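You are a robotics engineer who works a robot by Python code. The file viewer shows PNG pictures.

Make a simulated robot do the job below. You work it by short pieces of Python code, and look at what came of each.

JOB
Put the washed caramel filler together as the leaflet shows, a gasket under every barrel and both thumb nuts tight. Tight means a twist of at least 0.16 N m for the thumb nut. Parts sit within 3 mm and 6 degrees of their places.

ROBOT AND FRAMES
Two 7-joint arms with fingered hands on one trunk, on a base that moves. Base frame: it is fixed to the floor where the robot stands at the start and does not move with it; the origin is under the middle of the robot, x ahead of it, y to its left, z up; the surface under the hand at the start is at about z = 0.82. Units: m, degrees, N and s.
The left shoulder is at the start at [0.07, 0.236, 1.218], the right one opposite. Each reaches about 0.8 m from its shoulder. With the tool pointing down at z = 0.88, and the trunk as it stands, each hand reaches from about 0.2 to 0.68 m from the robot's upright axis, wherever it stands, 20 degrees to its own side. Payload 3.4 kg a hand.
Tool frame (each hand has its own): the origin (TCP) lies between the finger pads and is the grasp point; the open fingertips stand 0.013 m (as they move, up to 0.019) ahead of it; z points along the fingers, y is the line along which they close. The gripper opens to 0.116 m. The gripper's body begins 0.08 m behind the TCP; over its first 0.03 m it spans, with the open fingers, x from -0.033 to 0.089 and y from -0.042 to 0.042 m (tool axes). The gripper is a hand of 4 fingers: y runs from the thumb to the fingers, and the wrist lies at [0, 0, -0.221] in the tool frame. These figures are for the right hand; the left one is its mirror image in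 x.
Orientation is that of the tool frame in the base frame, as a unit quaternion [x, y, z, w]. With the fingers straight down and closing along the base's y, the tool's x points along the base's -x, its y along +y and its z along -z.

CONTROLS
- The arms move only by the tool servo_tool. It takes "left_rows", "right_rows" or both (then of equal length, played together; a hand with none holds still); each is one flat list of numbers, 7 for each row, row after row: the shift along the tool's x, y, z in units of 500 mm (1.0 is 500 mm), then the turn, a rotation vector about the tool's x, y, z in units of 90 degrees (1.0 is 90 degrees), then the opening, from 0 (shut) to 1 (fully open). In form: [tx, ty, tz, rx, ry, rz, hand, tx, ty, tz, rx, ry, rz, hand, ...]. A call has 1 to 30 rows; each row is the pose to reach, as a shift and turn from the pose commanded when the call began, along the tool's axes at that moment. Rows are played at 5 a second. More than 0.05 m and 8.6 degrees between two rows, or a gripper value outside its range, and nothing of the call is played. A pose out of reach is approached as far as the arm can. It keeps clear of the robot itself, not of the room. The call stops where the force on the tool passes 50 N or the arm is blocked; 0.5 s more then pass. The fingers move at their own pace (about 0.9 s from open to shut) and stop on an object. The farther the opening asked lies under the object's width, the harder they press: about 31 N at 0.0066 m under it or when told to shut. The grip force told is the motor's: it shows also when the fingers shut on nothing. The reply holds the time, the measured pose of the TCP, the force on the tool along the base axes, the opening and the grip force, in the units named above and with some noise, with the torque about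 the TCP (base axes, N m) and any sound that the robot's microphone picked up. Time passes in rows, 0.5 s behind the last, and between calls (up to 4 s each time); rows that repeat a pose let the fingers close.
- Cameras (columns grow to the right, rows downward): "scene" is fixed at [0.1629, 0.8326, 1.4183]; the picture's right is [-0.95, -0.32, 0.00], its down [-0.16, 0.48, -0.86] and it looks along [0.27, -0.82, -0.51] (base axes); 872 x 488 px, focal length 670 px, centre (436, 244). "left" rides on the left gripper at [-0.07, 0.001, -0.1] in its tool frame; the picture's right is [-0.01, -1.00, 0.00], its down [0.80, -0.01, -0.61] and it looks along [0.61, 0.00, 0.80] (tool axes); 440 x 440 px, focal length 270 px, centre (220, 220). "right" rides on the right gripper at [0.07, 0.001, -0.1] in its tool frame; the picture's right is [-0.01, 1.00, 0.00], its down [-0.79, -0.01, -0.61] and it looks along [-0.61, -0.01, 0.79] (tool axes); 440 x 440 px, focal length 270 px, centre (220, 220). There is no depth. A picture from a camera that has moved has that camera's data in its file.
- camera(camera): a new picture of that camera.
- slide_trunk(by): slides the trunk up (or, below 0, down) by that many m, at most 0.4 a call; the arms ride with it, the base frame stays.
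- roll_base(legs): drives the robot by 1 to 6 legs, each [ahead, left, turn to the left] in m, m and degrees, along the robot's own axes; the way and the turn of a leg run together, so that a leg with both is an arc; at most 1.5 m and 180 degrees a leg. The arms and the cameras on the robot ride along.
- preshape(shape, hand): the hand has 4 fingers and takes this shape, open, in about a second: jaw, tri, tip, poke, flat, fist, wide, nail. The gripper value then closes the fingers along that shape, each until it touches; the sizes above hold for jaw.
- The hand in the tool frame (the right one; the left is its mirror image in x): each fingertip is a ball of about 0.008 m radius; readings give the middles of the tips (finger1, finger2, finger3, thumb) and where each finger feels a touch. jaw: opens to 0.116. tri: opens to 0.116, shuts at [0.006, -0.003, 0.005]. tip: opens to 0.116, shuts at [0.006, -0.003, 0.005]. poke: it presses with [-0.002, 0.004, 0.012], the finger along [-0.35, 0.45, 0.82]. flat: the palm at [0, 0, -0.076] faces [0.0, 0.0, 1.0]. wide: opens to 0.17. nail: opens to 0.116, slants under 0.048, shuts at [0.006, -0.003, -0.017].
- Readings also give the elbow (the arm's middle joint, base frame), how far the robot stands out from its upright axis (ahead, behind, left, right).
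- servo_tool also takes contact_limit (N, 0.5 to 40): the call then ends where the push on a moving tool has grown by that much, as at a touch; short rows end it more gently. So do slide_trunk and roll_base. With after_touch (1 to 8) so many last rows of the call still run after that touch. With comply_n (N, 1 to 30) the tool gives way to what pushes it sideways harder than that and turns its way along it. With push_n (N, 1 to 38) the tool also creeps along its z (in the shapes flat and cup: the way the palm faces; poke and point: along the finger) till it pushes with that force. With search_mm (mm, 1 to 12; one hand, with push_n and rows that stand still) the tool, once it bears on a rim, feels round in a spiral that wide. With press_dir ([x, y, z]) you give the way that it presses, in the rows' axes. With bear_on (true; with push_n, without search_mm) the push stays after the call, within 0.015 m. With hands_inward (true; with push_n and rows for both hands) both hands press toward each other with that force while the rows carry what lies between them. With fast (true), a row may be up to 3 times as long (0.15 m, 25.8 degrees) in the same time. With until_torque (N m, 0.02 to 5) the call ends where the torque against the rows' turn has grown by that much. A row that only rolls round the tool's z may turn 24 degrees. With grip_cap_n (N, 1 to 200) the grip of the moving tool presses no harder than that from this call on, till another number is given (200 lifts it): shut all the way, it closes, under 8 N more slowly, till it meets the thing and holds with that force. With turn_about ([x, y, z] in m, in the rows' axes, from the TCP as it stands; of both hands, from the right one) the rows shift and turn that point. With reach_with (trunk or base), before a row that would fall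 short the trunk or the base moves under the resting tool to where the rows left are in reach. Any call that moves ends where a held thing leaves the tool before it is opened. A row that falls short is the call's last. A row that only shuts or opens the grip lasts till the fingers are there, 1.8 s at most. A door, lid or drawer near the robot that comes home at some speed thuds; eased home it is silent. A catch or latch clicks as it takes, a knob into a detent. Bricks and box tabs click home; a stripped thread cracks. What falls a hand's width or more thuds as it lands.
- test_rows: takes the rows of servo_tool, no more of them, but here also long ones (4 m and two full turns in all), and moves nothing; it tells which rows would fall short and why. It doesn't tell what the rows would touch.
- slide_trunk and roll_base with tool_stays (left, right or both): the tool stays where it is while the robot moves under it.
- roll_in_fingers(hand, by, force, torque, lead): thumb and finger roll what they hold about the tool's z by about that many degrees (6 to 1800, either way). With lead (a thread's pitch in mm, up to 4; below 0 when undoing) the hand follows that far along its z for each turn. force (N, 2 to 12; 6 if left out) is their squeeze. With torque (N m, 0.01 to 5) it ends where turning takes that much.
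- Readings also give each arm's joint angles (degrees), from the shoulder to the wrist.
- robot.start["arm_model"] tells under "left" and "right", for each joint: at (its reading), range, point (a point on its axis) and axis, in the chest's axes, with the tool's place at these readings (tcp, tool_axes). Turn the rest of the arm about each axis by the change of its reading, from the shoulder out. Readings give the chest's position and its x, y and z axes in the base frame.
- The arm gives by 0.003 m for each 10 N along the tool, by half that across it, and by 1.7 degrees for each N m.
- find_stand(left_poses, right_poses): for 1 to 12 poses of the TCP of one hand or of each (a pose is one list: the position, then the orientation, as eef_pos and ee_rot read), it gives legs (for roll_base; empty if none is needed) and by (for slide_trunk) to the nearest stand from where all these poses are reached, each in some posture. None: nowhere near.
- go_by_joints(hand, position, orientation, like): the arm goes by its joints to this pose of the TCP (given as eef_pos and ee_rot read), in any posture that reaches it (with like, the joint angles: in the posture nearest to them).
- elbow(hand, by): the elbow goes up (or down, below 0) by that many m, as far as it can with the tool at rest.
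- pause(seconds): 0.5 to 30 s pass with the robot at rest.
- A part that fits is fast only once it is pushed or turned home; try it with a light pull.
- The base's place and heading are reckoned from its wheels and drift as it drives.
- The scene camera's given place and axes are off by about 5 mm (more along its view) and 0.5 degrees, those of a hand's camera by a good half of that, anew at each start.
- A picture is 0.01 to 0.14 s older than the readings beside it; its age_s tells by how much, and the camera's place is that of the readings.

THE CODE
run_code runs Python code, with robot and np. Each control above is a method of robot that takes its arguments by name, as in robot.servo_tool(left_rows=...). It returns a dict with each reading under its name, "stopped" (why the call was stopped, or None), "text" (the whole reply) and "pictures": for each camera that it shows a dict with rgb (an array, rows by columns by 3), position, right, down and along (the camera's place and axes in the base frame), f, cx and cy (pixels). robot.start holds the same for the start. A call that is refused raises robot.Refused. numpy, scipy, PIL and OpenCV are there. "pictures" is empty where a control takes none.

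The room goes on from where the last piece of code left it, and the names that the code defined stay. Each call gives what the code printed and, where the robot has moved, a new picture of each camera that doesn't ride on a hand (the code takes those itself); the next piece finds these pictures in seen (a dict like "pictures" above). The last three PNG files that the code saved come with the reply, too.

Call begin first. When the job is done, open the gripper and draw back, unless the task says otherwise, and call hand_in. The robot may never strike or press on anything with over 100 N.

Request:
begin()

```text
The code runs in /workdir/runs/start0.
t: 0.0
left_eef_pos: [0.3273, 0.3144, 1.1428]
left_ee_rot: [0.0, 1.0, -0.001, -0.001]
left_contact_force: [0.4, 0.4, 0.2]
left_moment: [0.01, 0.02, -0.03]
left_grip_width: 0.116
left_finger_force: 0.0
left_shape: jaw
left_fingertips: [[-0.0187, 0.0662, 0.0048], [0.019, 0.0652, 0.0052], [0.0184, -0.0658, 0.0055], [-0.0194, -0.0665, 0.0054]]
left_joint angles: [8.1, 108.6, 16.3, 128.4, -60.1, 96.6, -48.5]
left_elbow: [0.0835, 0.4948, 1.3134]
right_eef_pos: [0.515, -0.0834, 1.1409]
right_ee_rot: [0.0, 1.0, 0.0, 0.0]
right_contact_force: [0.6, -0.1, -0.2]
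right_moment: [0.0, -0.01, -0.02]
right_grip_width: 0.1159
right_finger_force: 0.1
right_shape: jaw
right_fingertips: [[0.0198, 0.0667, 0.0049], [-0.0193, 0.0664, 0.0048], [-0.0193, -0.0659, 0.0051], [0.0187, -0.0659, 0.005]]
right_joint angles: [91.0, 18.8, -64.5, 76.5, 84.4, -115.3, -33.3]
right_elbow: [0.3374, -0.3033, 1.2346]
trunk travel left (down, up): [-0.725, 0.215]
robot x, y, heading: [0.0011, 0.0014, 0.1]
stands out: [0.564, 0.263, 0.569, 0.374]
chest position: [0.0033, 0.0013, 1.2182]
chest axes: [[1.0, 0.0, -0.0024], [0.0, 1.0, -0.001], [0.0024, 0.001, 1.0]]
at 0 s; pictures: scene
```

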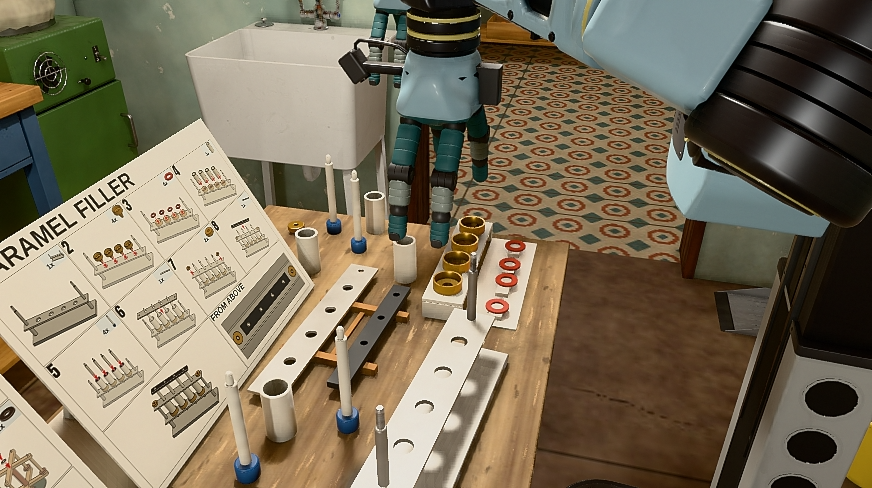

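```python
import numpy as np, cv2, json
from PIL import Image
print(robot.start.keys())
print(robot.start['arm_model'])
def save(rgb,name,s=1):
    im=Image.fromarray(np.asarray(rgb).astype(np.uint8))
    if s!=1: im=im.resize((int(im.width*s),int(im.height*s)),Image.LANCZOS)
    im.save(name)
r=robot.camera(camera='left'); pl=r['pictures']['left']
print({k:v for k,v in pl.items() if k!='rgb'})
save(pl['rgb'],'l.png',2)
r=robot.camera(camera='right'); pr=r['pictures']['right']
print({k:v for k,v in pr.items() if k!='rgb'})
save(pr['rgb'],'r.png',2)
r=robot.camera(camera='scene'); ps=r['pictures']['scene']
print({k:v for k,v in ps.items() if k!='rgb'})
save(ps['rgb'],'s.png',2)
print(r.keys())
```

```text
dict_keys(['stopped', 'text', 't', 'left_eef_pos', 'left_ee_rot', 'left_contact_force', 'left_moment', 'left_grip_width', 'left_finger_force', 'left_shape', 'left_fingertips', 'left_joint angles', 'left_elbow', 'right_eef_pos', 'right_ee_rot', 'right_contact_force', 'right_moment', 'right_grip_width', 'right_finger_force', 'right_shape', 'right_fingertips', 'right_joint angles', 'right_elbow', 'trunk travel left (down, up)', 'robot x, y, heading', 'stands out', 'chest position', 'chest axes', 'pictures', 'arm_model'])
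{'left': {'at': [8.1, 108.59, 16.31, 128.37, -60.12, 96.65, -48.5], 'range': [[-66.0, 170.0], [-23.0, 147.0], [-147.0, 147.0], [2.0, 144.0], [-164.0, 164.0], [-115.0, 115.0], [-172.0, 172.0]], 'point': [[0.067, 0.168, 0.0004], [0.067, 0.2349, 0.0005], [0.0633, 0.3126, 0.0264], [0.0807, 0.4914, 0.0985], [0.1681, 0.4472, 0.1242], [0.3214, 0.3112, 0.1486], [0.3216, 0.3113, 0.0936]], 'axis': [[0.0, -1.0, -0.001], [0.9897, -0.0001, 0.1433], [0.0457, -0.9475, -0.3164], [0.4084, 0.3068, -0.8597], [-0.7431, 0.6587, -0.118], [0.6631, 0.7486, 0.0026], [-0.0034, -0.0005, 1.0]], 'slides': [False, False, False, False, False, False, False], 'tcp': [0.3222, 0.3114, -0.0729], 'tool_axes': [[-1.0, 0.0005, -0.0034], [0.0005, 1.0, 0.0005], [0.0034, 0.0005, -1.0]]}, 'right': {'at': [91.02, 18.76, -64.47, 76.47, 84.41, -115.27, -33.33], 'range': [[-66.0, 170.0], [-23.0, 147.0], [-147.0, 147.0], [2.0, 144.0], [-164.0, 164.0], [-115.0, 115.0], [-172.0, 172.0]], 'point': [[0.067, -0.1704, 0.0001], [0.067, -0.2373, 0.0], [0.1447, -0.2637, 0.0016], [0.334, -0.3008, 0.0177], [0.4066, -0.2421, 0.057], [0.5088, -0.0863, 0.1458], [0.5091, -0.0863, 0.0908]], 'axis': [[0.0, -1.0, -0.001], [0.0202, 0.001, -0.9998], [0.9467, -0.3216, 0.0188], [-0.1568, -0.409, 0.899], [0.4951, 0.755, 0.4299], [0.8352, -0.5499, 0.0039], [0.0051, 0.0007, -1.0]], 'slides': [False, False, False, False, False, False, False], 'tcp': [0.5099, -0.0862, -0.0757], 'tool_axes': [[-1.0, 0.0005, -0.0051], [0.0005, 1.0, 0.0007], [0.0051, 0.0007, -1.0]]}}
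{'position': array([0.3969, 0.3142, 1.243 ]), 'right': array([ 0.0079, -1.    ,  0.0025]), 'down': array([-0.7942, -0.0048,  0.6076]), 'along': array([-0.6076, -0.0067, -0.7942]), 'f': 270.2, 'cx': 220.0, 'cy': 220.0, 'age_s': 0.124}
{'position': array([ 0.4453, -0.0832,  1.2402]), 'right': array([ 0.0079,  1.    , -0.0012]), 'down': array([ 0.7943, -0.0055,  0.6075]), 'along': array([ 0.6075, -0.0056, -0.7943]), 'f': 270.2, 'cx': 220.0, 'cy': 220.0, 'age_s': 0.111}
{'position': array([0.1629, 0.8326, 1.4183]), 'right': array([-0.9487, -0.3161,  0.    ]), 'down': array([-0.1612,  0.4838, -0.8602]), 'along': array([ 0.2719, -0.8161, -0.5099]), 'f': 669.8, 'cx': 436.0, 'cy': 244.0, 'age_s': 0.122}
dict_keys(['stopped', 'text', 'taken', 'pictures'])
at 0 s; pictures: l.png, r.png, s.png
```

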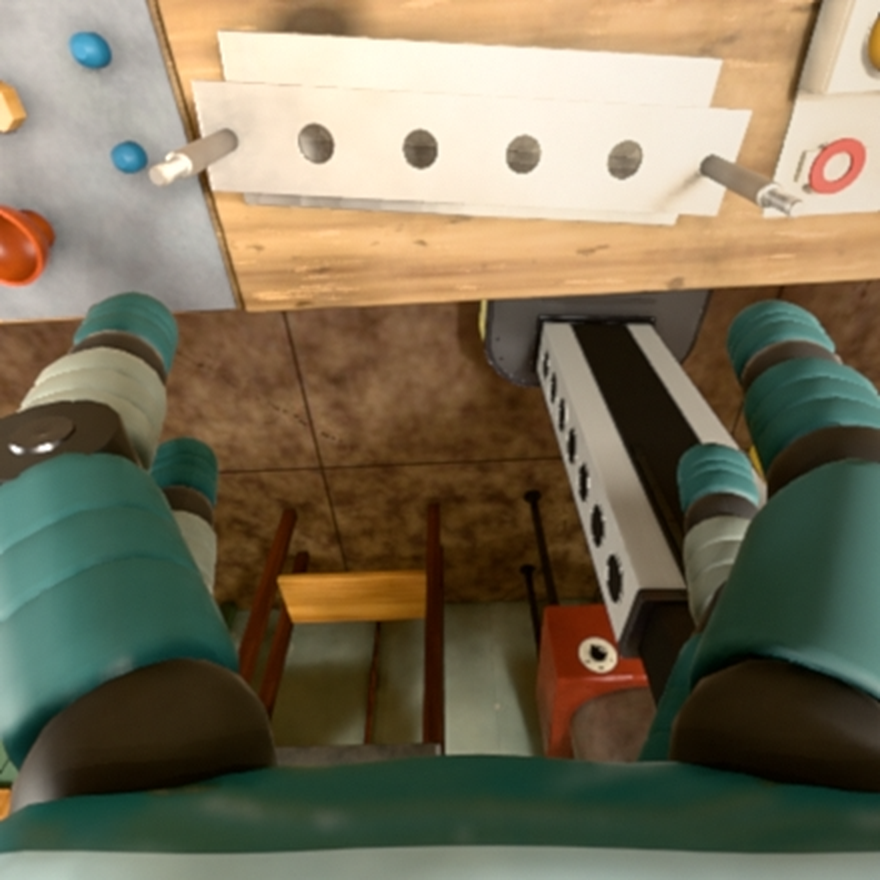

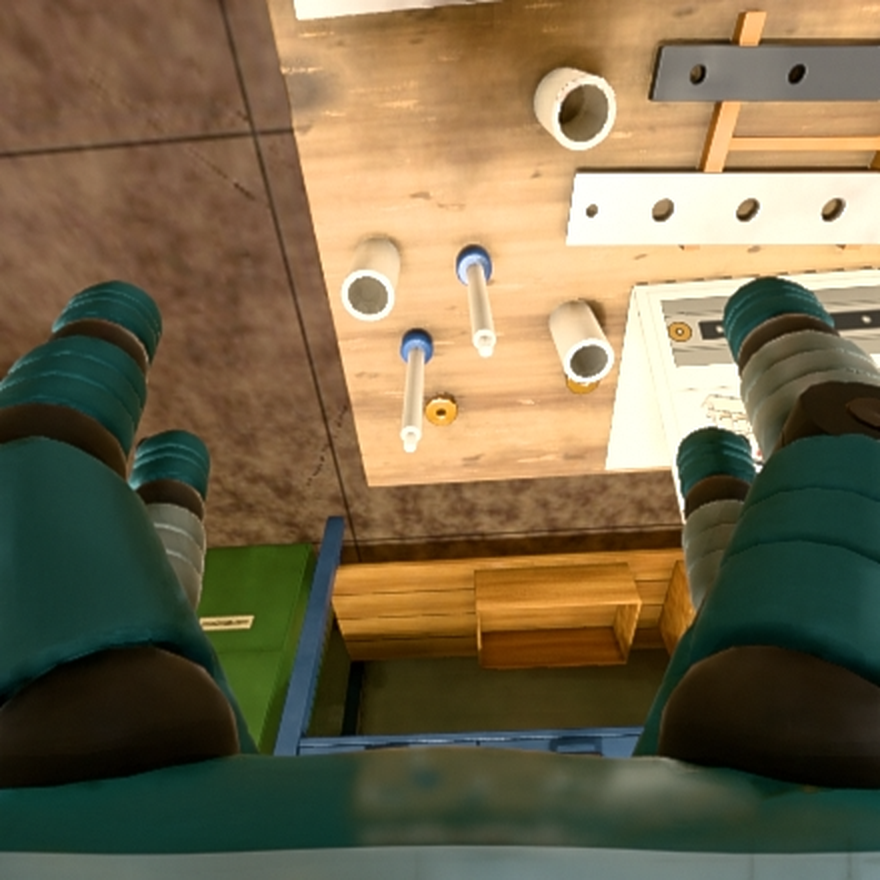

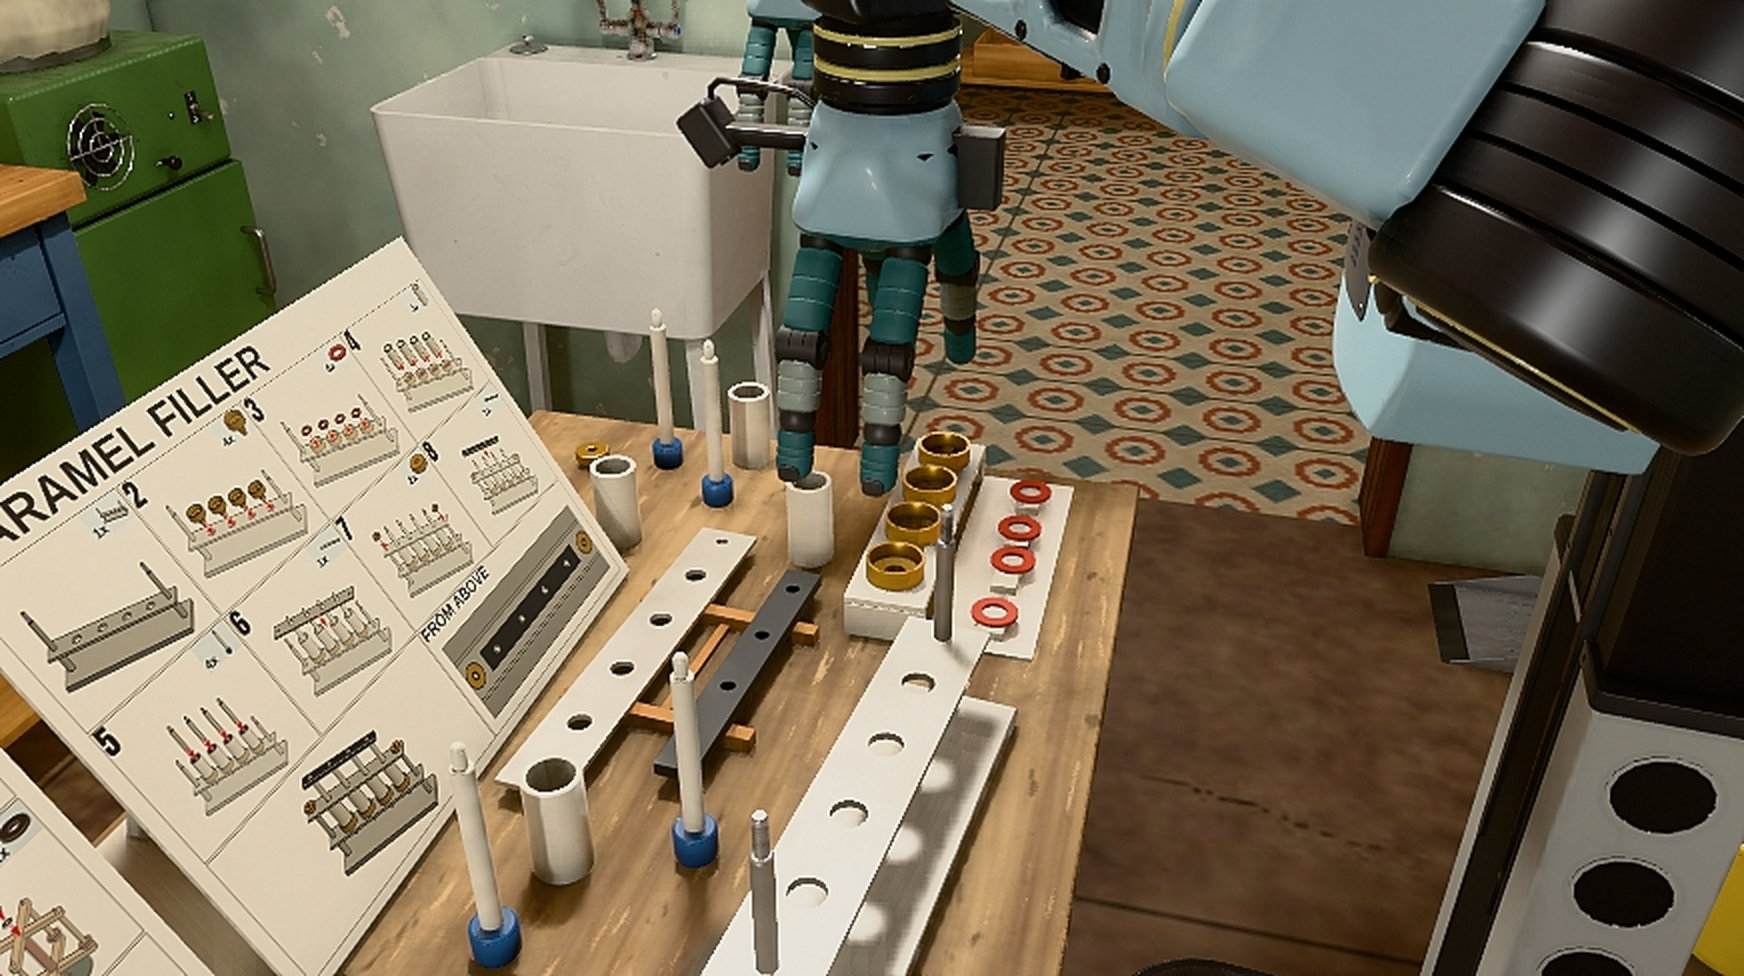

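```python
src=np.float32([[402,237],[628,575],[297,1010],[-100,545]])/2
rgb=ps['rgb']
crop=rgb[110:488,0:320]
save(crop,'s.png',4)
print(r['text'], r['taken'])
```

```text
taken
at 0 s; pictures: s.png
```

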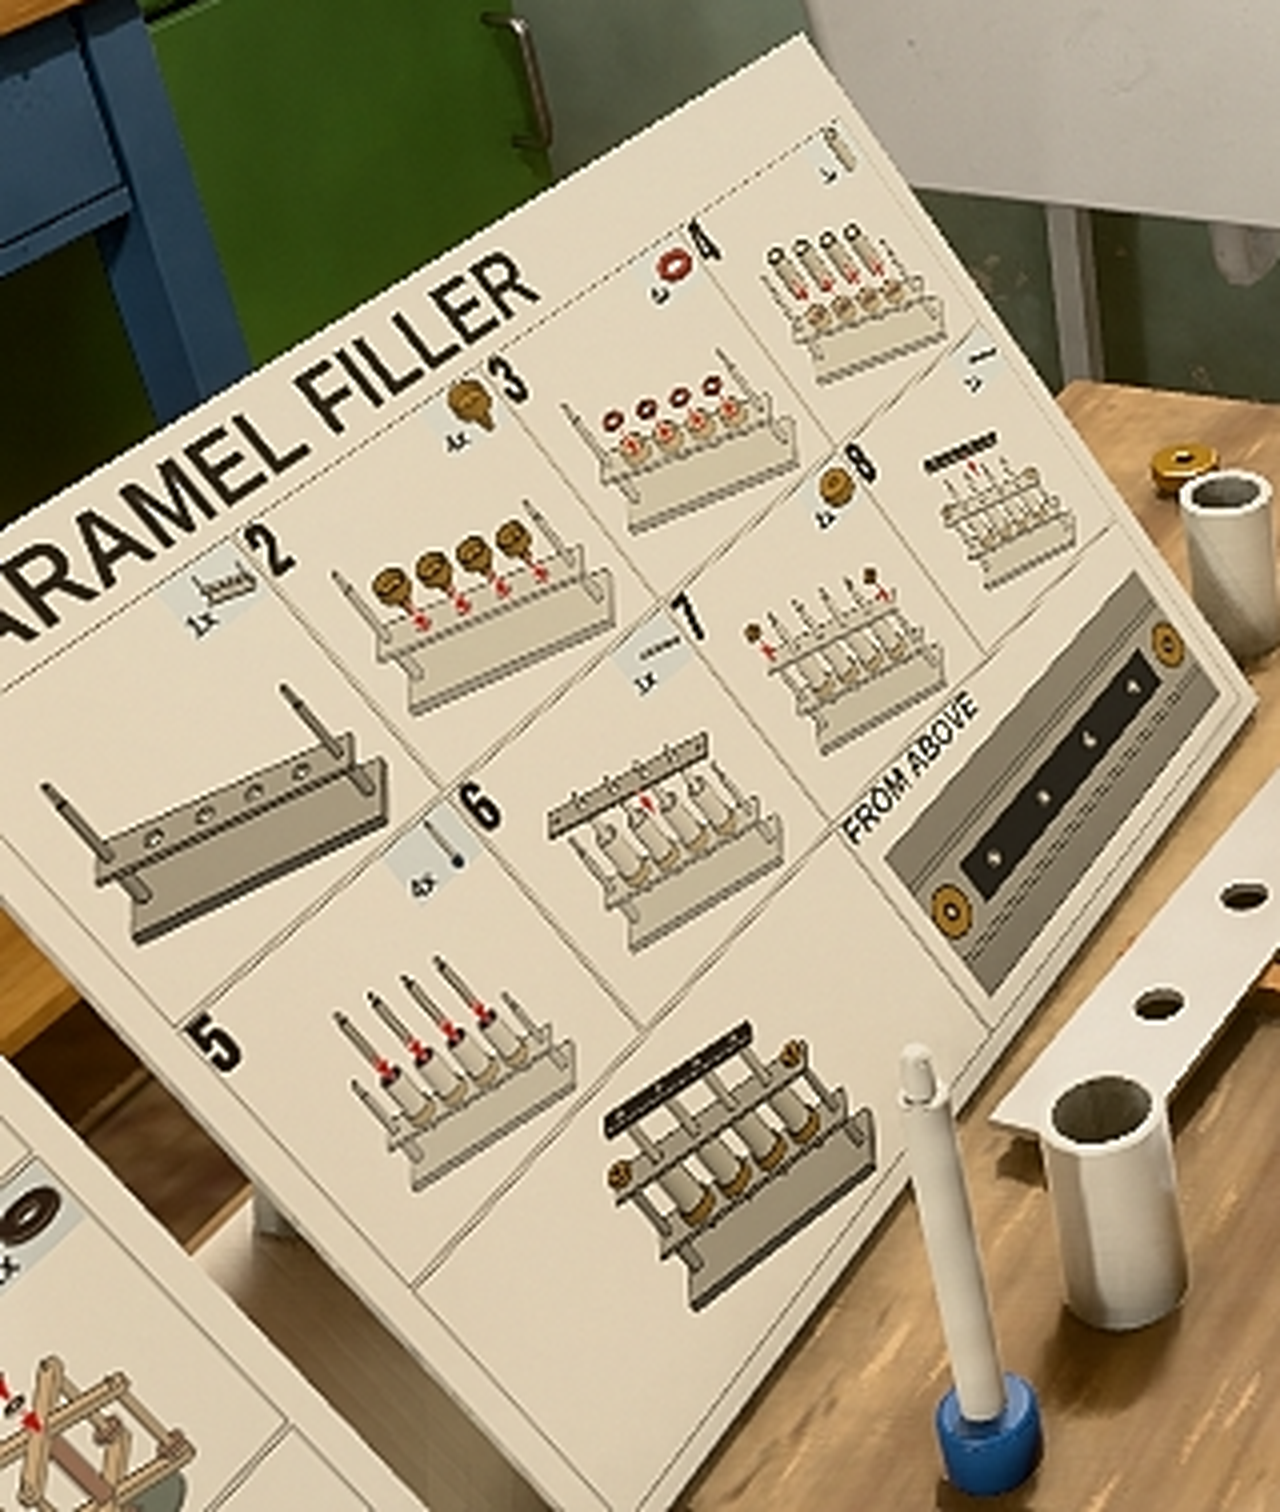

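```python
from scipy.spatial.transform import Rotation as Rot, Slerp
np.set_printoptions(precision=4,suppress=True,linewidth=160)
ST={'last':robot.start}
def ray(p,u,v):
    d=np.array(p['along'])+np.array(p['right'])*(u-p['cx'])/p['f']+np.array(p['down'])*(v-p['cy'])/p['f']
    return np.array(p['position']),d/np.linalg.norm(d)
def onz(p,u,v,z):
    o,d=ray(p,u,v); return o+d*(z-o[2])/d[2]
def proj(p,X):
    X=np.asarray(X,float); q=X-np.array(p['position'])
    z=q@np.array(p['along'])
    return np.stack([p['cx']+p['f']*(q@np.array(p['right']))/z,p['cy']+p['f']*(q@np.array(p['down']))/z],-1)
def tri(obs):
    A=np.zeros((3,3));b=np.zeros(3)
    for p,u,v in obs:
        o,d=ray(p,u,v);M=np.eye(3)-np.outer(d,d);A+=M;b+=M@o
    X=np.linalg.solve(A,b)
    return X,[np.round(proj(p,X)-[u,v],1) for p,u,v in obs]
S0,L0,R0=ps,pl,pr
for n,(u,v) in dict(barrel1=(560,865),barrel2=(810,552),barrel3=(750,455),barrel4=(617,535),p1=(495,952),p2=(695,853),p3=(717,497),p4=(667,461),nut=(592,458),rack=(846,635),tray=(1033,657),tray2=(1073,487),base=(1015,720),tblc=(1138,487),tblc2=(535,410),leaf1=(628,575),leaf2=(322,976)).items():
    print(n,onz(S0,u/2,v/2,0.82))
print('hole1',tri([(S0,918/2,681/2),(L0,625/2,160/2)]))
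print('hole2',tri([(S0,885/2,743/2),(L0,523/2,154/2)]))
print('hole3',tri([(S0,848/2,811/2),(L0,420/2,149/2)]))
print('hole4',tri([(S0,807/2,891/2),(L0,316/2,143/2)]))
print('stud1',tri([(S0,947/2,507/2),(L0,793/2,206/2)]))
print('stud2',tri([(S0,759/2,814/2),(L0,160/2,175/2)]))
print('gasket',tri([(S0,994/2,611/2),(L0,837/2,165/2)]))
print('barrel2 top',tri([(S0,809/2,481/2),(R0,584/2,113/2)]))
print('barrel3 top',tri([(S0,748/2,391/2),(R0,368/2,295/2)]))
print('barrel4 top',tri([(S0,613/2,466/2),(R0,588/2,361/2)]))
print('p3 top',tri([(S0,708/2,342/2),(R0,486/2,351/2)]))
print('p4 top',tri([(S0,656/2,311/2),(R0,410/2,445/2)]))
print('nut',tri([(S0,592/2,449/2),(R0,441/2,410/2)]))
print('plate h0',tri([(S0,721/2,541/2),(R0,592/2,210/2)]))
print('plate h1',tri([(S0,695/2,575/2),(R0,662/2,210/2)]))
print('plate h2',tri([(S0,660/2,619/2),(R0,748/2,210/2)]))
print('bar h1',tri([(S0,792/2,589/2),(R0,697/2,73/2)]))
print('bar h2',tri([(S0,762/2,634/2),(R0,797/2,73/2)]))
```

```text
barrel1 [0.5189 0.3502 0.82  ]
barrel2 [ 0.4975 -0.0126  0.82  ]
barrel3 [ 0.6064 -0.1459  0.82  ]
barrel4 [0.6579 0.014  0.82  ]
p1 [0.5207 0.4182 0.82  ]
p2 [0.4469 0.3161 0.82  ]
p3 [ 0.6045 -0.068   0.82  ]
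p4 [ 0.6735 -0.1118  0.82  ]
nut [ 0.7407 -0.0952  0.82  ]
rack [0.4328 0.0832 0.82  ]
tray [0.296  0.0653 0.82  ]
tray2 [ 0.3152 -0.1823  0.82  ]
base [0.2925 0.137  0.82  ]
tblc [ 0.2612 -0.2004  0.82  ]
tblc2 [ 0.8394 -0.1625  0.82  ]
leaf1 [0.6221 0.0637 0.82  ]
leaf2 [0.6009 0.4619 0.82  ]
hole1 (array([0.3388, 0.2075, 0.8969]), [array([ 2. , -0.8]), array([-0.9, -2.2])])
hole2 (array([0.3411, 0.2662, 0.8952]), [array([ 2.1, -0.6]), array([-0.9, -2.2])])
hole3 (array([0.3432, 0.3255, 0.8954]), [array([ 2.2, -0.5]), array([-1. , -2.1])])
hole4 (array([0.3451, 0.3847, 0.8939]), [array([ 1.8, -0.3]), array([-0.9, -1.7])])
stud1 (array([0.3375, 0.1611, 0.9955]), [array([ 1. , -0.7]), array([-0.8, -1.5])])
stud2 (array([0.3471, 0.4331, 0.9912]), [array([ 1.8, -0.1]), array([-1.3, -1.8])])
gasket (array([0.3276, 0.049 , 0.8441]), [array([ 1.7, -1. ]), array([-0.9, -1.9])])
barrel2 top (array([ 0.4881, -0.0029,  0.893 ]), [array([2.8, 0.4]), array([0.7, 4.5])])
barrel3 top (array([ 0.5938, -0.1323,  0.8917]), [array([2.7, 0.9]), array([1. , 3.7])])
barrel4 top (array([0.6445, 0.0243, 0.8914]), [array([2.2, 1.2]), array([0.4, 2.6])])
p3 top (array([ 0.5941, -0.058 ,  0.9702]), [array([2.4, 1.2]), array([0.7, 3.7])])
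p4 top (array([ 0.6629, -0.1039,  0.9682]), [array([2.2, 1.6]), array([0.5, 3.5])])
nut (array([ 0.7278, -0.0841,  0.8342]), [array([2.5, 1.6]), array([0.5, 2.8])])
plate h0 (array([0.5534, 0.024 , 0.84  ]), [array([3. , 0.9]), array([0.6, 3.6])])
plate h1 (array([0.5535, 0.0734, 0.8395]), [array([2.8, 0.9]), array([0.4, 3.3])])
plate h2 (array([0.5536, 0.1338, 0.84  ]), [array([2.8, 0.9]), array([0.3, 3.1])])
bar h1 (array([0.4735, 0.0735, 0.845 ]), [array([3.2, 0.5]), array([0.3, 4.6])])
bar h2 (array([0.4733, 0.1334, 0.846 ]), [array([3. , 0.6]), array([0. , 4.1])])
at 0 s; pictures: none, as the robot has not moved
```

```python
import pickle
D0=np.diag([-1.,1,-1])
def Rz(a): return Rot.from_euler('z',a,degrees=True).as_matrix()
def Ry(a): return Rot.from_euler('y',a,degrees=True).as_matrix()
def Rx(a): return Rot.from_euler('x',a,degrees=True).as_matrix()
def Rd(yaw=0,tilt=0,roll=0): return Rz(yaw)@D0@Ry(tilt)@Rx(roll)
def quat(R): return [float(x) for x in Rot.from_matrix(R).as_quat()]
def upd(r):
    if 'left_eef_pos' in r: ST['last']=r
    return r
def pose(h,r=None):
    r=r or ST['last']
    return np.array(r[h+'_eef_pos']),Rot.from_quat(r[h+'_ee_rot']).as_matrix()
GR={'left':1.0,'right':1.0}
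CMD={h:pose(h) for h in ('left','right')}
def sync(h): CMD[h]=pose(h)
def mkrows(h,wps,step=0.03,rstep=7.5,start=None):
    p0,R0_=start or CMD[h]; rows=[]; pp,RR,gg=p0,R0_,GR[h]
    for (p,R,g) in wps:
        p=pp if p is None else np.array(p,float); R=RR if R is None else R; g=gg if g is None else g
        rv=Rot.from_matrix(RR.T@R).as_rotvec()
        n=max(1,int(np.ceil(np.linalg.norm(p-pp)/step-1e-6)),int(np.ceil(np.degrees(np.linalg.norm(rv))/rstep-1e-6)))
        for i in range(1,n+1):
            s=i/n
            rows.append((pp+(p-pp)*s,RR@Rot.from_rotvec(rv*s).as_matrix(),g))
        pp,RR,gg=p,R,g
    return rows
def enc(rows,p0,R0_):
    out=[]
    for p,R,g in rows:
        out+=list(R0_.T@(p-p0)/0.5)+list(Rot.from_matrix(R0_.T@R).as_rotvec()/(np.pi/2))+[float(np.clip(g,0,1))]
    return [float(x) for x in out]
def brief(h,r=None):
    r=r or ST['last']; p,R=pose(h,r)
    z=R[:,2]; yaw=np.degrees(np.arctan2(-R[0,1],R[1,1]))
    print(f"{h[0]} t={r['t']:.0f} p={p} yaw={yaw:.1f} z={np.round(z,3)} F={r[h+'_contact_force']} M={r[h+'_moment']} w={r[h+'_grip_width']} f={r[h+'_finger_force']} stop={r['stopped']}")
def play(h,rows,quiet=False,**kw):
    r=None
    for i in range(0,len(rows),30):
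        ch=rows[i:i+30]
        r=upd(robot.servo_tool(**{h+'_rows':enc(ch,*CMD[h])},**kw))
        GR[h]=ch[-1][2]
        if r['stopped'] or any(k in kw for k in('push_n','comply_n','search_mm')):
            sync(h)
            if r['stopped']: break
        else: CMD[h]=(ch[-1][0].copy(),ch[-1][1].copy())
    if not quiet or r['stopped']: brief(h)
    return r
def go(h,p=None,R=None,g=None,step=0.03,rstep=7.5,hold=0,quiet=False,**kw):
    rows=mkrows(h,[(p,R,g)],step,rstep); rows+= [rows[-1]]*hold
    return play(h,rows,quiet,**kw)
def test(h,wps):
    rows=mkrows(h,wps,step=1.0,rstep=80)
    r=robot.test_rows(**{h+'_rows':enc(rows,*CMD[h])}); print(r['text'])
PICS=[]
def cam(h,name=None,s=2):
    p=robot.camera(camera=h)['pictures'][h]
    p=dict(p); p['cam']=h
    if h!='scene': p['tool']=pose(h)
    p['id']=len(PICS); PICS.append(p)
    if name: save(p['rgb'],name,s)
    print('pic',p['id'],h,p['position'])
    return p
test('right',[([0.45,-0.05,1.08],Rd(0,-30),None)])
test('right',[([0.30,-0.05,1.08],Rd(0,30),None)])
print(Rd(0,30)@np.array([-.61,0,.79]),Rd(0,30)@np.array([0,0,1]))
```

```text
every row is in reach
right fingertips at the last pose, as now bent (base frame): [[0.435, 0.014, 1.066], [0.468, 0.014, 1.085], [0.468, -0.118, 1.085], [0.435, -0.118, 1.066]]
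every row is in reach
right fingertips at the last pose, as now bent (base frame): [[0.28, 0.014, 1.085], [0.313, 0.014, 1.066], [0.313, -0.118, 1.066], [0.28, -0.118, 1.085]]
[ 0.1333  0.     -0.9892] [-0.5    0.    -0.866]
at 0 s; pictures: scene
```

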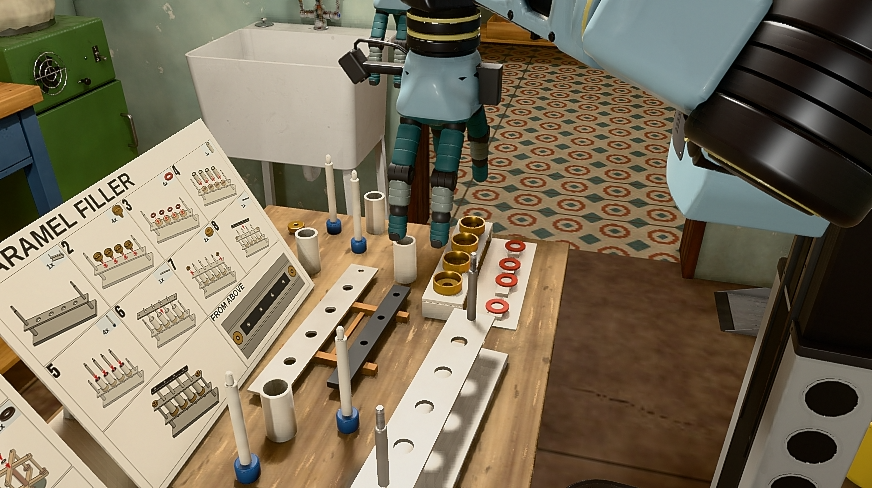

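```python
go('right',[0.33,-0.07,1.03],Rd(0,15))
a=cam('right','a.png')
go('right',[0.33,0.03,1.06],Rd(0,15))
b=cam('right','b.png')
```

```text
r t=3 p=[ 0.3308 -0.0694  1.0277] yaw=0.0 z=[-0.254 -0.002 -0.967] F=[-0.9, -0.3, -0.3] M=[0.01, -0.03, 0.0] w=0.1159 f=0.1 stop=None
pic 0 right [ 0.2892 -0.0682  1.1421]
r t=4 p=[0.3275 0.0292 1.0588] yaw=0.0 z=[-0.254 -0.004 -0.967] F=[-0.2, 0.3, -0.5] M=[0.0, -0.05, 0.03] w=0.1159 f=0.0 stop=None
pic 1 right [0.2855 0.0296 1.1725]
at 4 s; pictures: scene, a.png, b.png
```

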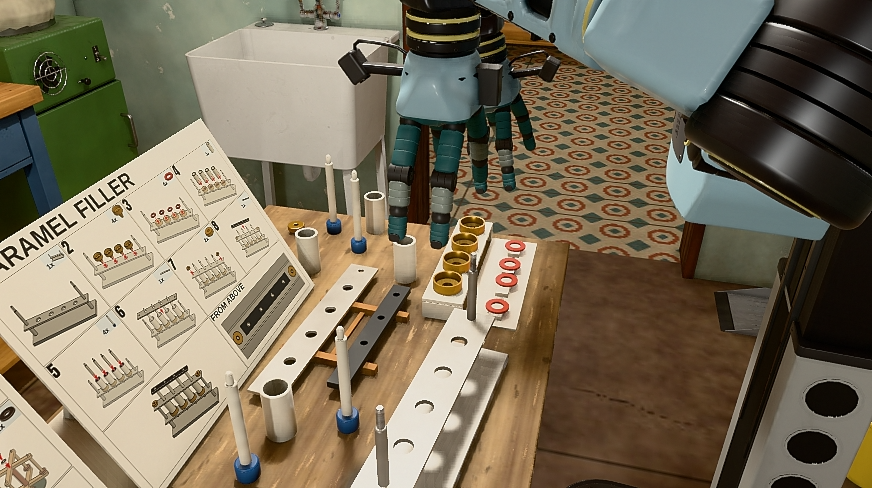

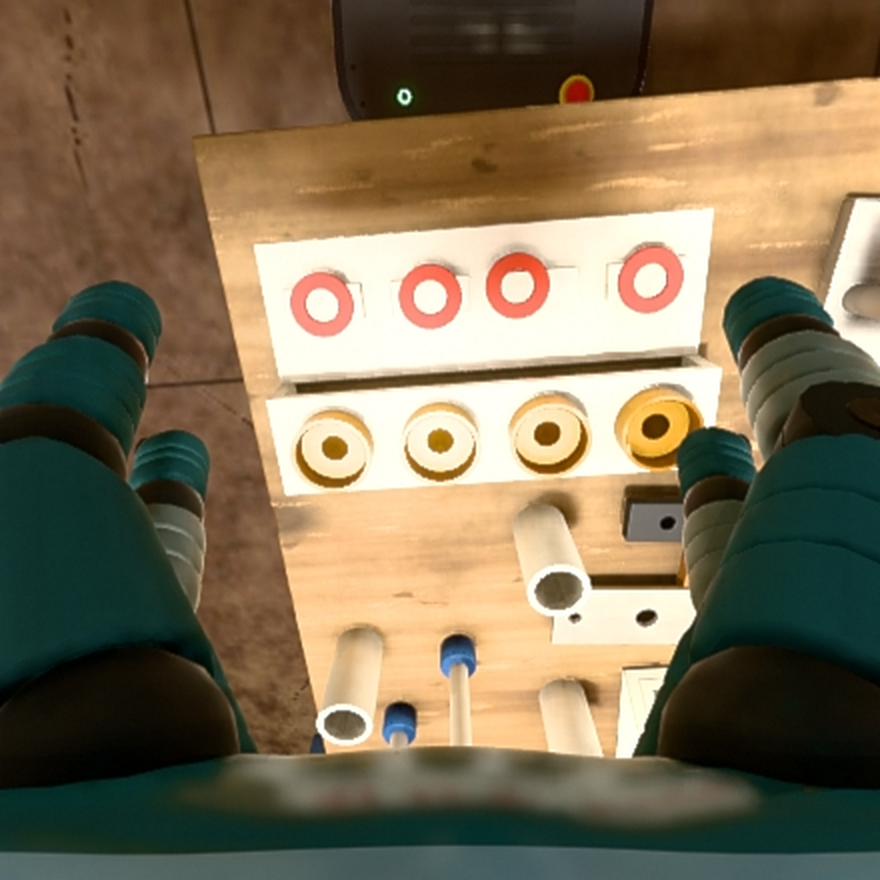

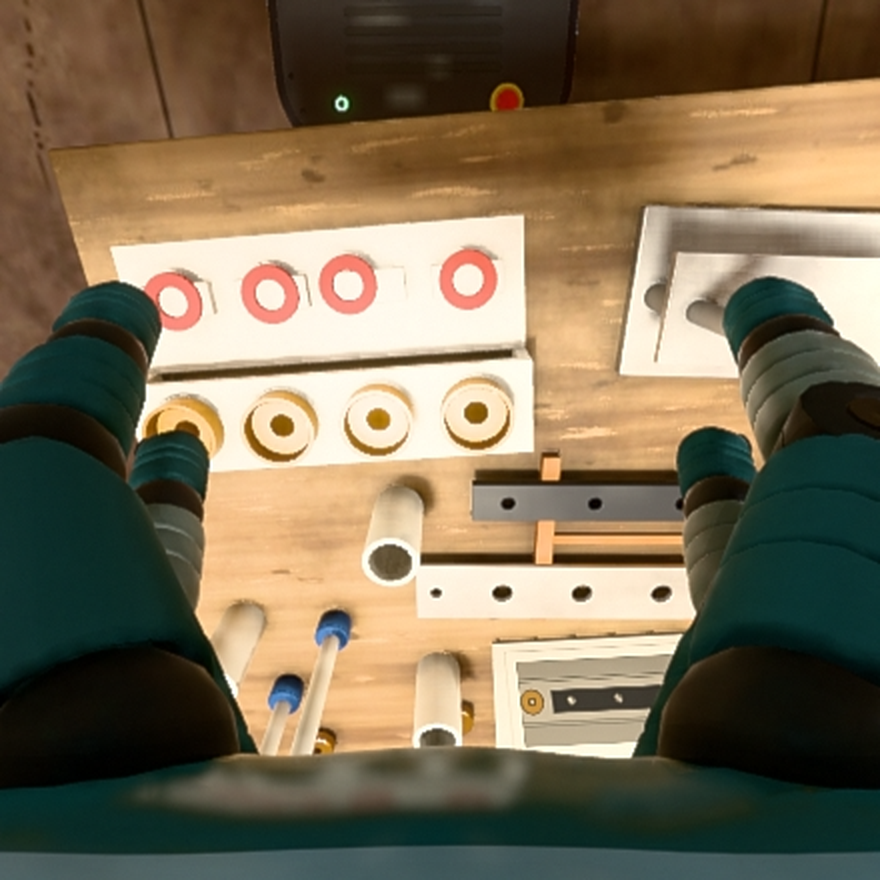

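```python
def P(p,R): return [float(x) for x in p]+quat(R)
for yaw in (90,-90):
    poses=[P([0.345,0.435,1.0],Rd(yaw)),P([0.345,0.385,1.12],Rd(yaw)),P([0.345,0.385,0.9],Rd(yaw)),P([0.34,0.16,1.0],Rd(yaw)),P([0.33,-0.14,0.845],Rd(yaw)),P([0.40,-0.14,0.86],Rd(yaw)),P([0.55,0.165,0.84],Rd(yaw))]
    print(yaw,robot.find_stand(right_poses=poses)['text'])
    print(yaw,'L',robot.find_stand(left_poses=poses)['text'])
poses=[P([0.73,-0.085,0.83],Rd(0)),P([0.66,-0.104,0.94],Rd(0)),P([0.68,0.02,0.83],Rd(0))]
print(robot.find_stand(right_poses=poses)['text'])
poses=[P([0.52,0.42,0.94],Rd(0)),P([0.52,0.35,0.87],Rd(0))]
print(robot.find_stand(right_poses=poses)['text'])
for i in range(5):
    r=upd(robot.pause(seconds=0.5)); print(r['right_eef_pos'],r['right_ee_rot'],r['robot x, y, heading'],r['chest position'],r['right_contact_force'], cam('right')['along'])
print(r['text'])
```

```text
90 legs: [[0.0, 0.225, 0.0], [0.0, 0.0, 15.0]]
by: 0.0
90 L legs: [[-0.075, 0.0, 0.0], [0.0, 0.0, -30.0]]
by: 0.0
-90 legs: [[0.0, 0.225, 0.0], [0.0, 0.0, 15.0]]
by: 0.0
-90 L legs: [[-0.075, 0.0, 0.0], [0.0, 0.0, -30.0]]
by: 0.0
legs: [[0.15, 0.15, 0.0], [0.0, 0.0, 15.0]]
by: -0.1
legs: [[0.075, 0.075, 0.0], [0.0, 0.0, 60.0]]
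by: 0.0
pic 2 right [0.2854 0.0297 1.1725]
[0.3275, 0.0295, 1.0588] [0.0, 0.992, -0.001, -0.128] [0.0011, 0.0014, 0.1] [0.0021, 0.0023, 1.215] [0.3, 0.4, 0.2] [ 0.3836 -0.0076 -0.9235]
pic 3 right [0.2855 0.0295 1.1725]
[0.3275, 0.0293, 1.0588] [0.0, 0.992, -0.001, -0.128] [0.0011, 0.0014, 0.1] [0.0021, 0.0022, 1.215] [0.3, 0.1, 0.1] [ 0.3835 -0.0075 -0.9235]
pic 4 right [0.2854 0.0294 1.1725]
[0.3275, 0.0292, 1.0588] [0.0, 0.992, -0.001, -0.128] [0.0011, 0.0014, 0.1] [0.0021, 0.0021, 1.215] [0.8, 0.3, 0.6] [ 0.3835 -0.0075 -0.9235]
pic 5 right [0.2854 0.0294 1.1725]
[0.3275, 0.0292, 1.0588] [0.0, 0.992, -0.001, -0.128] [0.0011, 0.0014, 0.1] [0.0021, 0.0021, 1.215] [1.1, -0.1, -0.3] [ 0.3836 -0.0075 -0.9235]
pic 6 right [0.2854 0.0294 1.1725]
[0.3275, 0.0292, 1.0588] [0.0, 0.992, -0.001, -0.128] [0.0011, 0.0014, 0.1] [0.0021, 0.0021, 1.215] [0.2, -0.3, 0.4] [ 0.3835 -0.0075 -0.9235]
t: 6.8
left_eef_pos: [0.3271, 0.3147, 1.1429]
left_ee_rot: [0.0, 1.0, -0.001, -0.001]
left_contact_force: [-0.6, -0.1, -0.2]
left_mean force: [-0.09, -0.2, -0.32]
left_moment: [0.02, 0.01, 0.03]
left_grip_width: 0.116
left_finger_force: 0.1
left_shape: jaw
left_fingertips: [[-0.0187, 0.0662, 0.0048], [0.019, 0.0652, 0.0052], [0.0184, -0.0658, 0.0055], [-0.0194, -0.0665, 0.0054]]
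left_joint angles: [8.0, 109.1, 16.7, 128.0, -59.5, 96.8, -48.7]
left_elbow: [0.0828, 0.4912, 1.3157]
right_eef_pos: [0.3275, 0.0292, 1.0588]
right_ee_rot: [0.0, 0.992, -0.001, -0.128]
right_contact_force: [0.2, -0.3, 0.4]
right_mean force: [0.11, 0.14, 0.05]
right_moment: [0.03, 0.0, -0.02]
right_grip_width: 0.1159
right_finger_force: 0.1
right_shape: jaw
right_fingertips: [[0.0198, 0.0667, 0.0049], [-0.0193, 0.0664, 0.0048], [-0.0193, -0.0659, 0.0051], [0.0187, -0.0659, 0.005]]
right_joint angles: [93.4, 13.5, -83.1, 100.8, 109.5, -97.3, -0.4]
right_elbow: [0.3432, -0.2703, 1.2352]
trunk travel left (down, up): [-0.725, 0.215]
robot x, y, heading: [0.0011, 0.0014, 0.1]
stands out: [0.428, 0.263, 0.569, 0.323]
chest position: [0.0021, 0.0021, 1.215]
chest axes: [[1.0, 0.0, -0.0021], [0.0, 1.0, -0.0013], [0.0021, 0.0013, 1.0]]
at 7 s; pictures: scene
```

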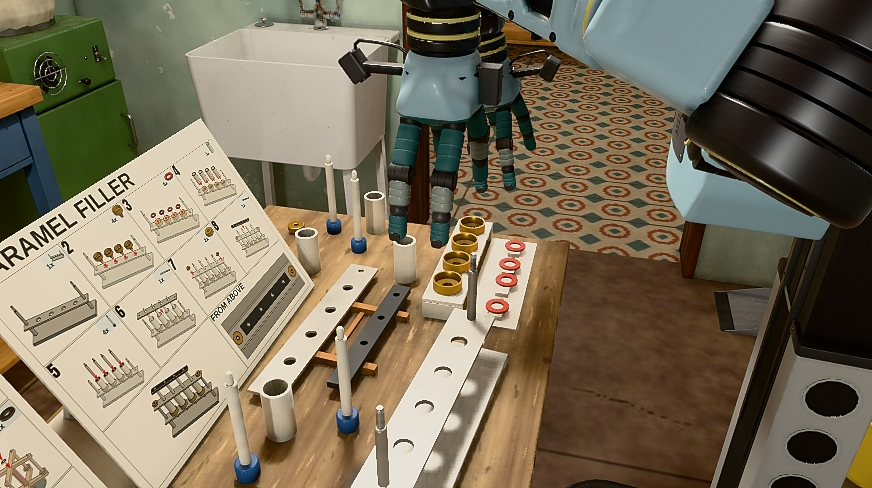

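```python
from scipy.optimize import least_squares
AM=robot.start['arm_model']
def rodr(a,t):
    K=np.array([[0,-a[2],a[1]],[a[2],0,-a[0]],[-a[1],a[0],0]]); return np.eye(3)+np.sin(t)*K+(1-np.cos(t))*K@K
def fk(h,q,pts=False):
    m=AM[h]; R=np.eye(3); t=np.zeros(3); PP=[]
    for i in range(7):
        a=np.array(m['axis'][i]); a=a/np.linalg.norm(a); c=np.array(m['point'][i])
        PP.append(R@c+t)
        Ri=rodr(a,np.radians(q[i]-m['at'][i])); ti=c-Ri@c
        t=R@ti+t; R=R@Ri
    out=(R@np.array(m['tcp'])+t, R@np.array(m['tool_axes']).T)
    return out+(PP,) if pts else out
r=ST['last']; print(fk('right',r['right_joint angles'])[0]+r['chest position'], r['right_eef_pos'])
def ik(h,p,R,base=(0,0,0),zc=1.218,q0=None,margin=4):
    B=Rz(base[2]); pc=B.T@(np.array(p)-[base[0],base[1],zc]); Rc=B.T@R
    rg=np.array(AM[h]['range']); lo=rg[:,0]+margin; hi=rg[:,1]-margin
    q0=np.clip(np.array(q0 if q0 is not None else ST['last'][h+'_joint angles']),lo+.1,hi-.1)
    def f(q):
        a,b=fk(h,q); return np.r_[(a-pc)*1000,Rot.from_matrix(b.T@Rc).as_rotvec()*300,(q-q0)*0.002]
    s=least_squares(f,q0,bounds=(lo,hi),max_nfev=60)
    return s.x,np.linalg.norm(s.fun[:6])
tg={'stud2':([0.347,0.435,1.0],90),'h4hi':([0.345,0.385,1.15],90),'h4':([0.345,0.385,0.9],90),'stud1':([0.34,0.16,1.0],90),'gask':([0.33,-0.14,0.845],90),'cup':([0.4,-0.14,0.86],90),'plate':([0.555,0.165,0.84],90),'nut1':([0.73,-0.085,0.83],0),'nut2':([0.68,0.02,0.83],0),'p1':([0.52,0.42,0.94],90),'p1hi':([0.52,0.42,1.12],90),'b1':([0.52,0.35,0.88],90),'p4':([0.66,-0.104,0.94],0)}
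for base,zc in [((0,0.25,0),1.218),((0.05,0.25,0),1.218),((0.05,0.3,0),1.218),((0.05,0.35,0),1.218),((0.05,0.35,0),1.16)]:
    print(base,zc)
    for k,(p,y) in tg.items():
        q,e=ik('right',p,Rd(y),base,zc); print('  ',k,np.round(q),round(e,1))
```

```text
[0.3255 0.0283 1.0602] [0.3275, 0.0292, 1.0588]
(0, 0.25, 0) 1.218
   stud2 [ 90. -19. -90.  71.  91. -90. -90.] 2.3
   h4hi [ 110.  -10.  -81.   76.  108. -100.  -91.] 0.0
   h4 [ 76.  -9. -95.  82.  77. -85. -89.] 0.0
   stud1 [ 88.  40. -88. 127.  90. -92. -93.] 0.0
   gask [  73.   91. -103.  120.   74.  -64. -148.] 0.0
   cup [  78.   80. -102.  107.   81.  -69. -151.] 0.0
   plate [  78.   13. -102.   57.   88.  -72. -134.] 0.0
   nut1 [ 74.  14. -84.  11.  84. -66. -92.] 90.8
   nut2 [ 74.   5. -85.  11.  82. -70. -84.] 45.3
   p1 [  82.  -19.  -90.   41.   83.  -82. -120.] 42.3
   p1hi [ 105.  -19.  -90.   39.  103.  -93. -121.] 48.6
   b1 [  75.  -19.  -90.   32.   79.  -80. -128.] 4.8
   p4 [ 84.  17. -83.  11.  83. -83. -96.] 21.9
(0.05, 0.25, 0) 1.218
   stud2 [ 91. -19. -90.  80.  91. -90. -81.] 1.6
   h4hi [110. -10. -78.  86. 109. -99. -81.] 0.0
   h4 [ 74.  -9. -95.  91.  74. -88. -80.] 0.0
   stud1 [ 87.  41. -87. 137.  90. -92. -84.] 0.0
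   gask [  67.  100. -102.  129.   70.  -61. -147.] 0.0
   cup [  76.   89. -102.  118.   77.  -67. -149.] 0.0
   plate [  80.   21. -104.   76.   85.  -71. -123.] 0.0
   nut1 [ 73.  15. -83.  11.  83. -69. -93.] 51.4
   nut2 [ 73.   5. -83.  11.  81. -74. -84.] 6.0
   p1 [  82.  -19.  -90.   48.   82.  -84. -113.] 21.1
   p1hi [ 107.  -19.  -90.   46.  105.  -94. -114.] 27.0
   b1 [  80.  -10.  -99.   55.   86.  -78. -113.] 0.0
   p4 [ 85.  35. -94.  43.  92. -83. -82.] 0.0
(0.05, 0.3, 0) 1.218
   stud2 [ 92.  -9. -91.  94.  92. -88. -78.] 0.0
   h4hi [ 101.   -1.  -72.   98.  104. -106.  -77.] 0.0
   h4 [ 74.   2. -96. 103.  73. -88. -78.] 0.0
   stud1 [ 111.   51. -109.  140.   98.  -79.  -94.] 7.7
   gask [  68.  104. -101.  122.   76.  -59. -158.] 0.0
   cup [  75.   92. -101.  111.   81.  -66. -159.] 0.0
   plate [  80.   29. -104.   81.   84.  -70. -126.] 0.0
   nut1 [ 73.  19. -81.  11.  83. -69. -98.] 59.2
   nut2 [ 73.  10. -82.  11.  82. -73. -89.] 7.2
   p1 [  86.  -13.  -96.   53.   90.  -84. -113.] 0.0
   p1hi [ 106.  -16.  -88.   47.  103.  -99. -116.] 0.0
   b1 [  79.    2.  -98.   69.   83.  -79. -111.] 0.0
   p4 [ 84.  34. -91.  32.  91. -84. -92.] 0.0
(0.05, 0.35, 0) 1.218
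   stud2 [ 89.   2. -89. 105.  89. -92. -76.] 0.0
   h4hi [  99.    8.  -69.  108.  106. -108.  -76.] 0.0
   h4 [  80.   11. -100.  113.   76.  -83.  -77.] 0.0
   stud1 [ 127.   58. -127.  140.  101.  -75. -106.] 20.0
   gask [  19.  108.  -61.  114.   90.  -46. -168.] 0.8
   cup [   2.   98.  -33.  104.   90.  -59. -168.] 2.9
   plate [  80.   37. -104.   84.   84.  -69. -131.] 0.0
   nut1 [  73.   23.  -80.   11.   83.  -68. -102.] 70.0
   nut2 [ 72.  15. -82.  11.  84. -73. -94.] 11.9
   p1 [  87.   -1.  -97.   68.   90.  -83. -110.] 0.0
   p1hi [ 101.   -3.  -81.   63.   96. -102. -112.] 0.0
   b1 [  81.   12. -100.   79.   84.  -77. -111.] 0.0
   p4 [  83.   27.  -77.   11.   80.  -85. -106.] 6.0
(0.05, 0.35, 0) 1.16
   stud2 [ 95.   1. -83. 104.  97. -96. -77.] 0.0
   h4hi [ 107.    7.  -66.  101.  113. -111.  -78.] 0.0
   h4 [ 87.  12. -95. 116.  85. -86. -76.] 0.0
   stud1 [ 125.   63. -110.  140.  110.  -87. -107.] 13.7
   gask [  42.  112.  -72.  120.   90.  -59. -168.] 8.2
   cup [  42.   99.  -61.  109.   90.  -70. -168.] 5.7
   plate [  85.   40. -100.   89.   86.  -76. -130.] 0.0
   nut1 [  78.   24.  -81.   11.   83.  -74. -102.] 59.5
   nut2 [ 78.  15. -83.  11.  84. -80. -94.] 0.8
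   p1 [  92.   -1.  -92.   70.   93.  -89. -110.] 0.0
   p1hi [ 108.   -6.  -80.   55.  100. -107. -115.] 0.0
   b1 [  87.   13.  -97.   83.   89.  -82. -110.] 0.0
   p4 [  90.   28.  -91.   11.   91.  -90. -106.] 3.8
at 7 s; pictures: none, as the robot has not moved
```

```python
print('button',tri([(a,577/2,90/2),(b,507/2,98/2)]))
print('green',tri([(a,404/2,96/2),(b,342/2,103/2)]))
print('tbl corner',tri([(a,193/2,137/2),(b,48/2,150/2)]))
print('leaf BR',tri([(R0,634/2,285/2),(S0,628/2,575/2)]))
# leaflet top right corner: intersect with plane guess
o,d=ray(S0,402/2,237/2)
for t in (0.9,0.95,1.0,1.05,1.1): print(t,o+d*t)
go('right',[0.46,0.12,1.15],Rd(0,-10))
c=cam('right','a.png')
```

```text
button (array([0.1251, 0.124 , 0.2389]), [array([-0.,  0.]), array([-0. , -0.1])])
green (array([ 0.1266, -0.1239,  0.2203]), [array([-0. , -0.1]), array([0. , 0.1])])
tbl corner (array([ 0.2495, -0.1981,  0.8223]), [array([-0.2, -0.8]), array([0.3, 0.7])])
leaf BR (array([0.6138, 0.0706, 0.8243]), [array([0.4, 2.6]), array([2.5, 1. ])])
0.9 [0.6939 0.167  1.1267]
0.95 [0.7234 0.1301 1.1105]
1.0 [0.7529 0.0931 1.0943]
1.05 [0.7824 0.0561 1.0781]
1.1 [0.8119 0.0191 1.0619]
r t=9 p=[0.4601 0.1172 1.1503] yaw=-0.2 z=[ 0.169 -0.    -0.986] F=[-0.4, -0.3, 0.5] M=[0.01, 0.0, -0.04] w=0.1159 f=0.1 stop=None
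pic 7 right [0.374  0.1175 1.236 ]
at 9 s; pictures: scene, a.png
```

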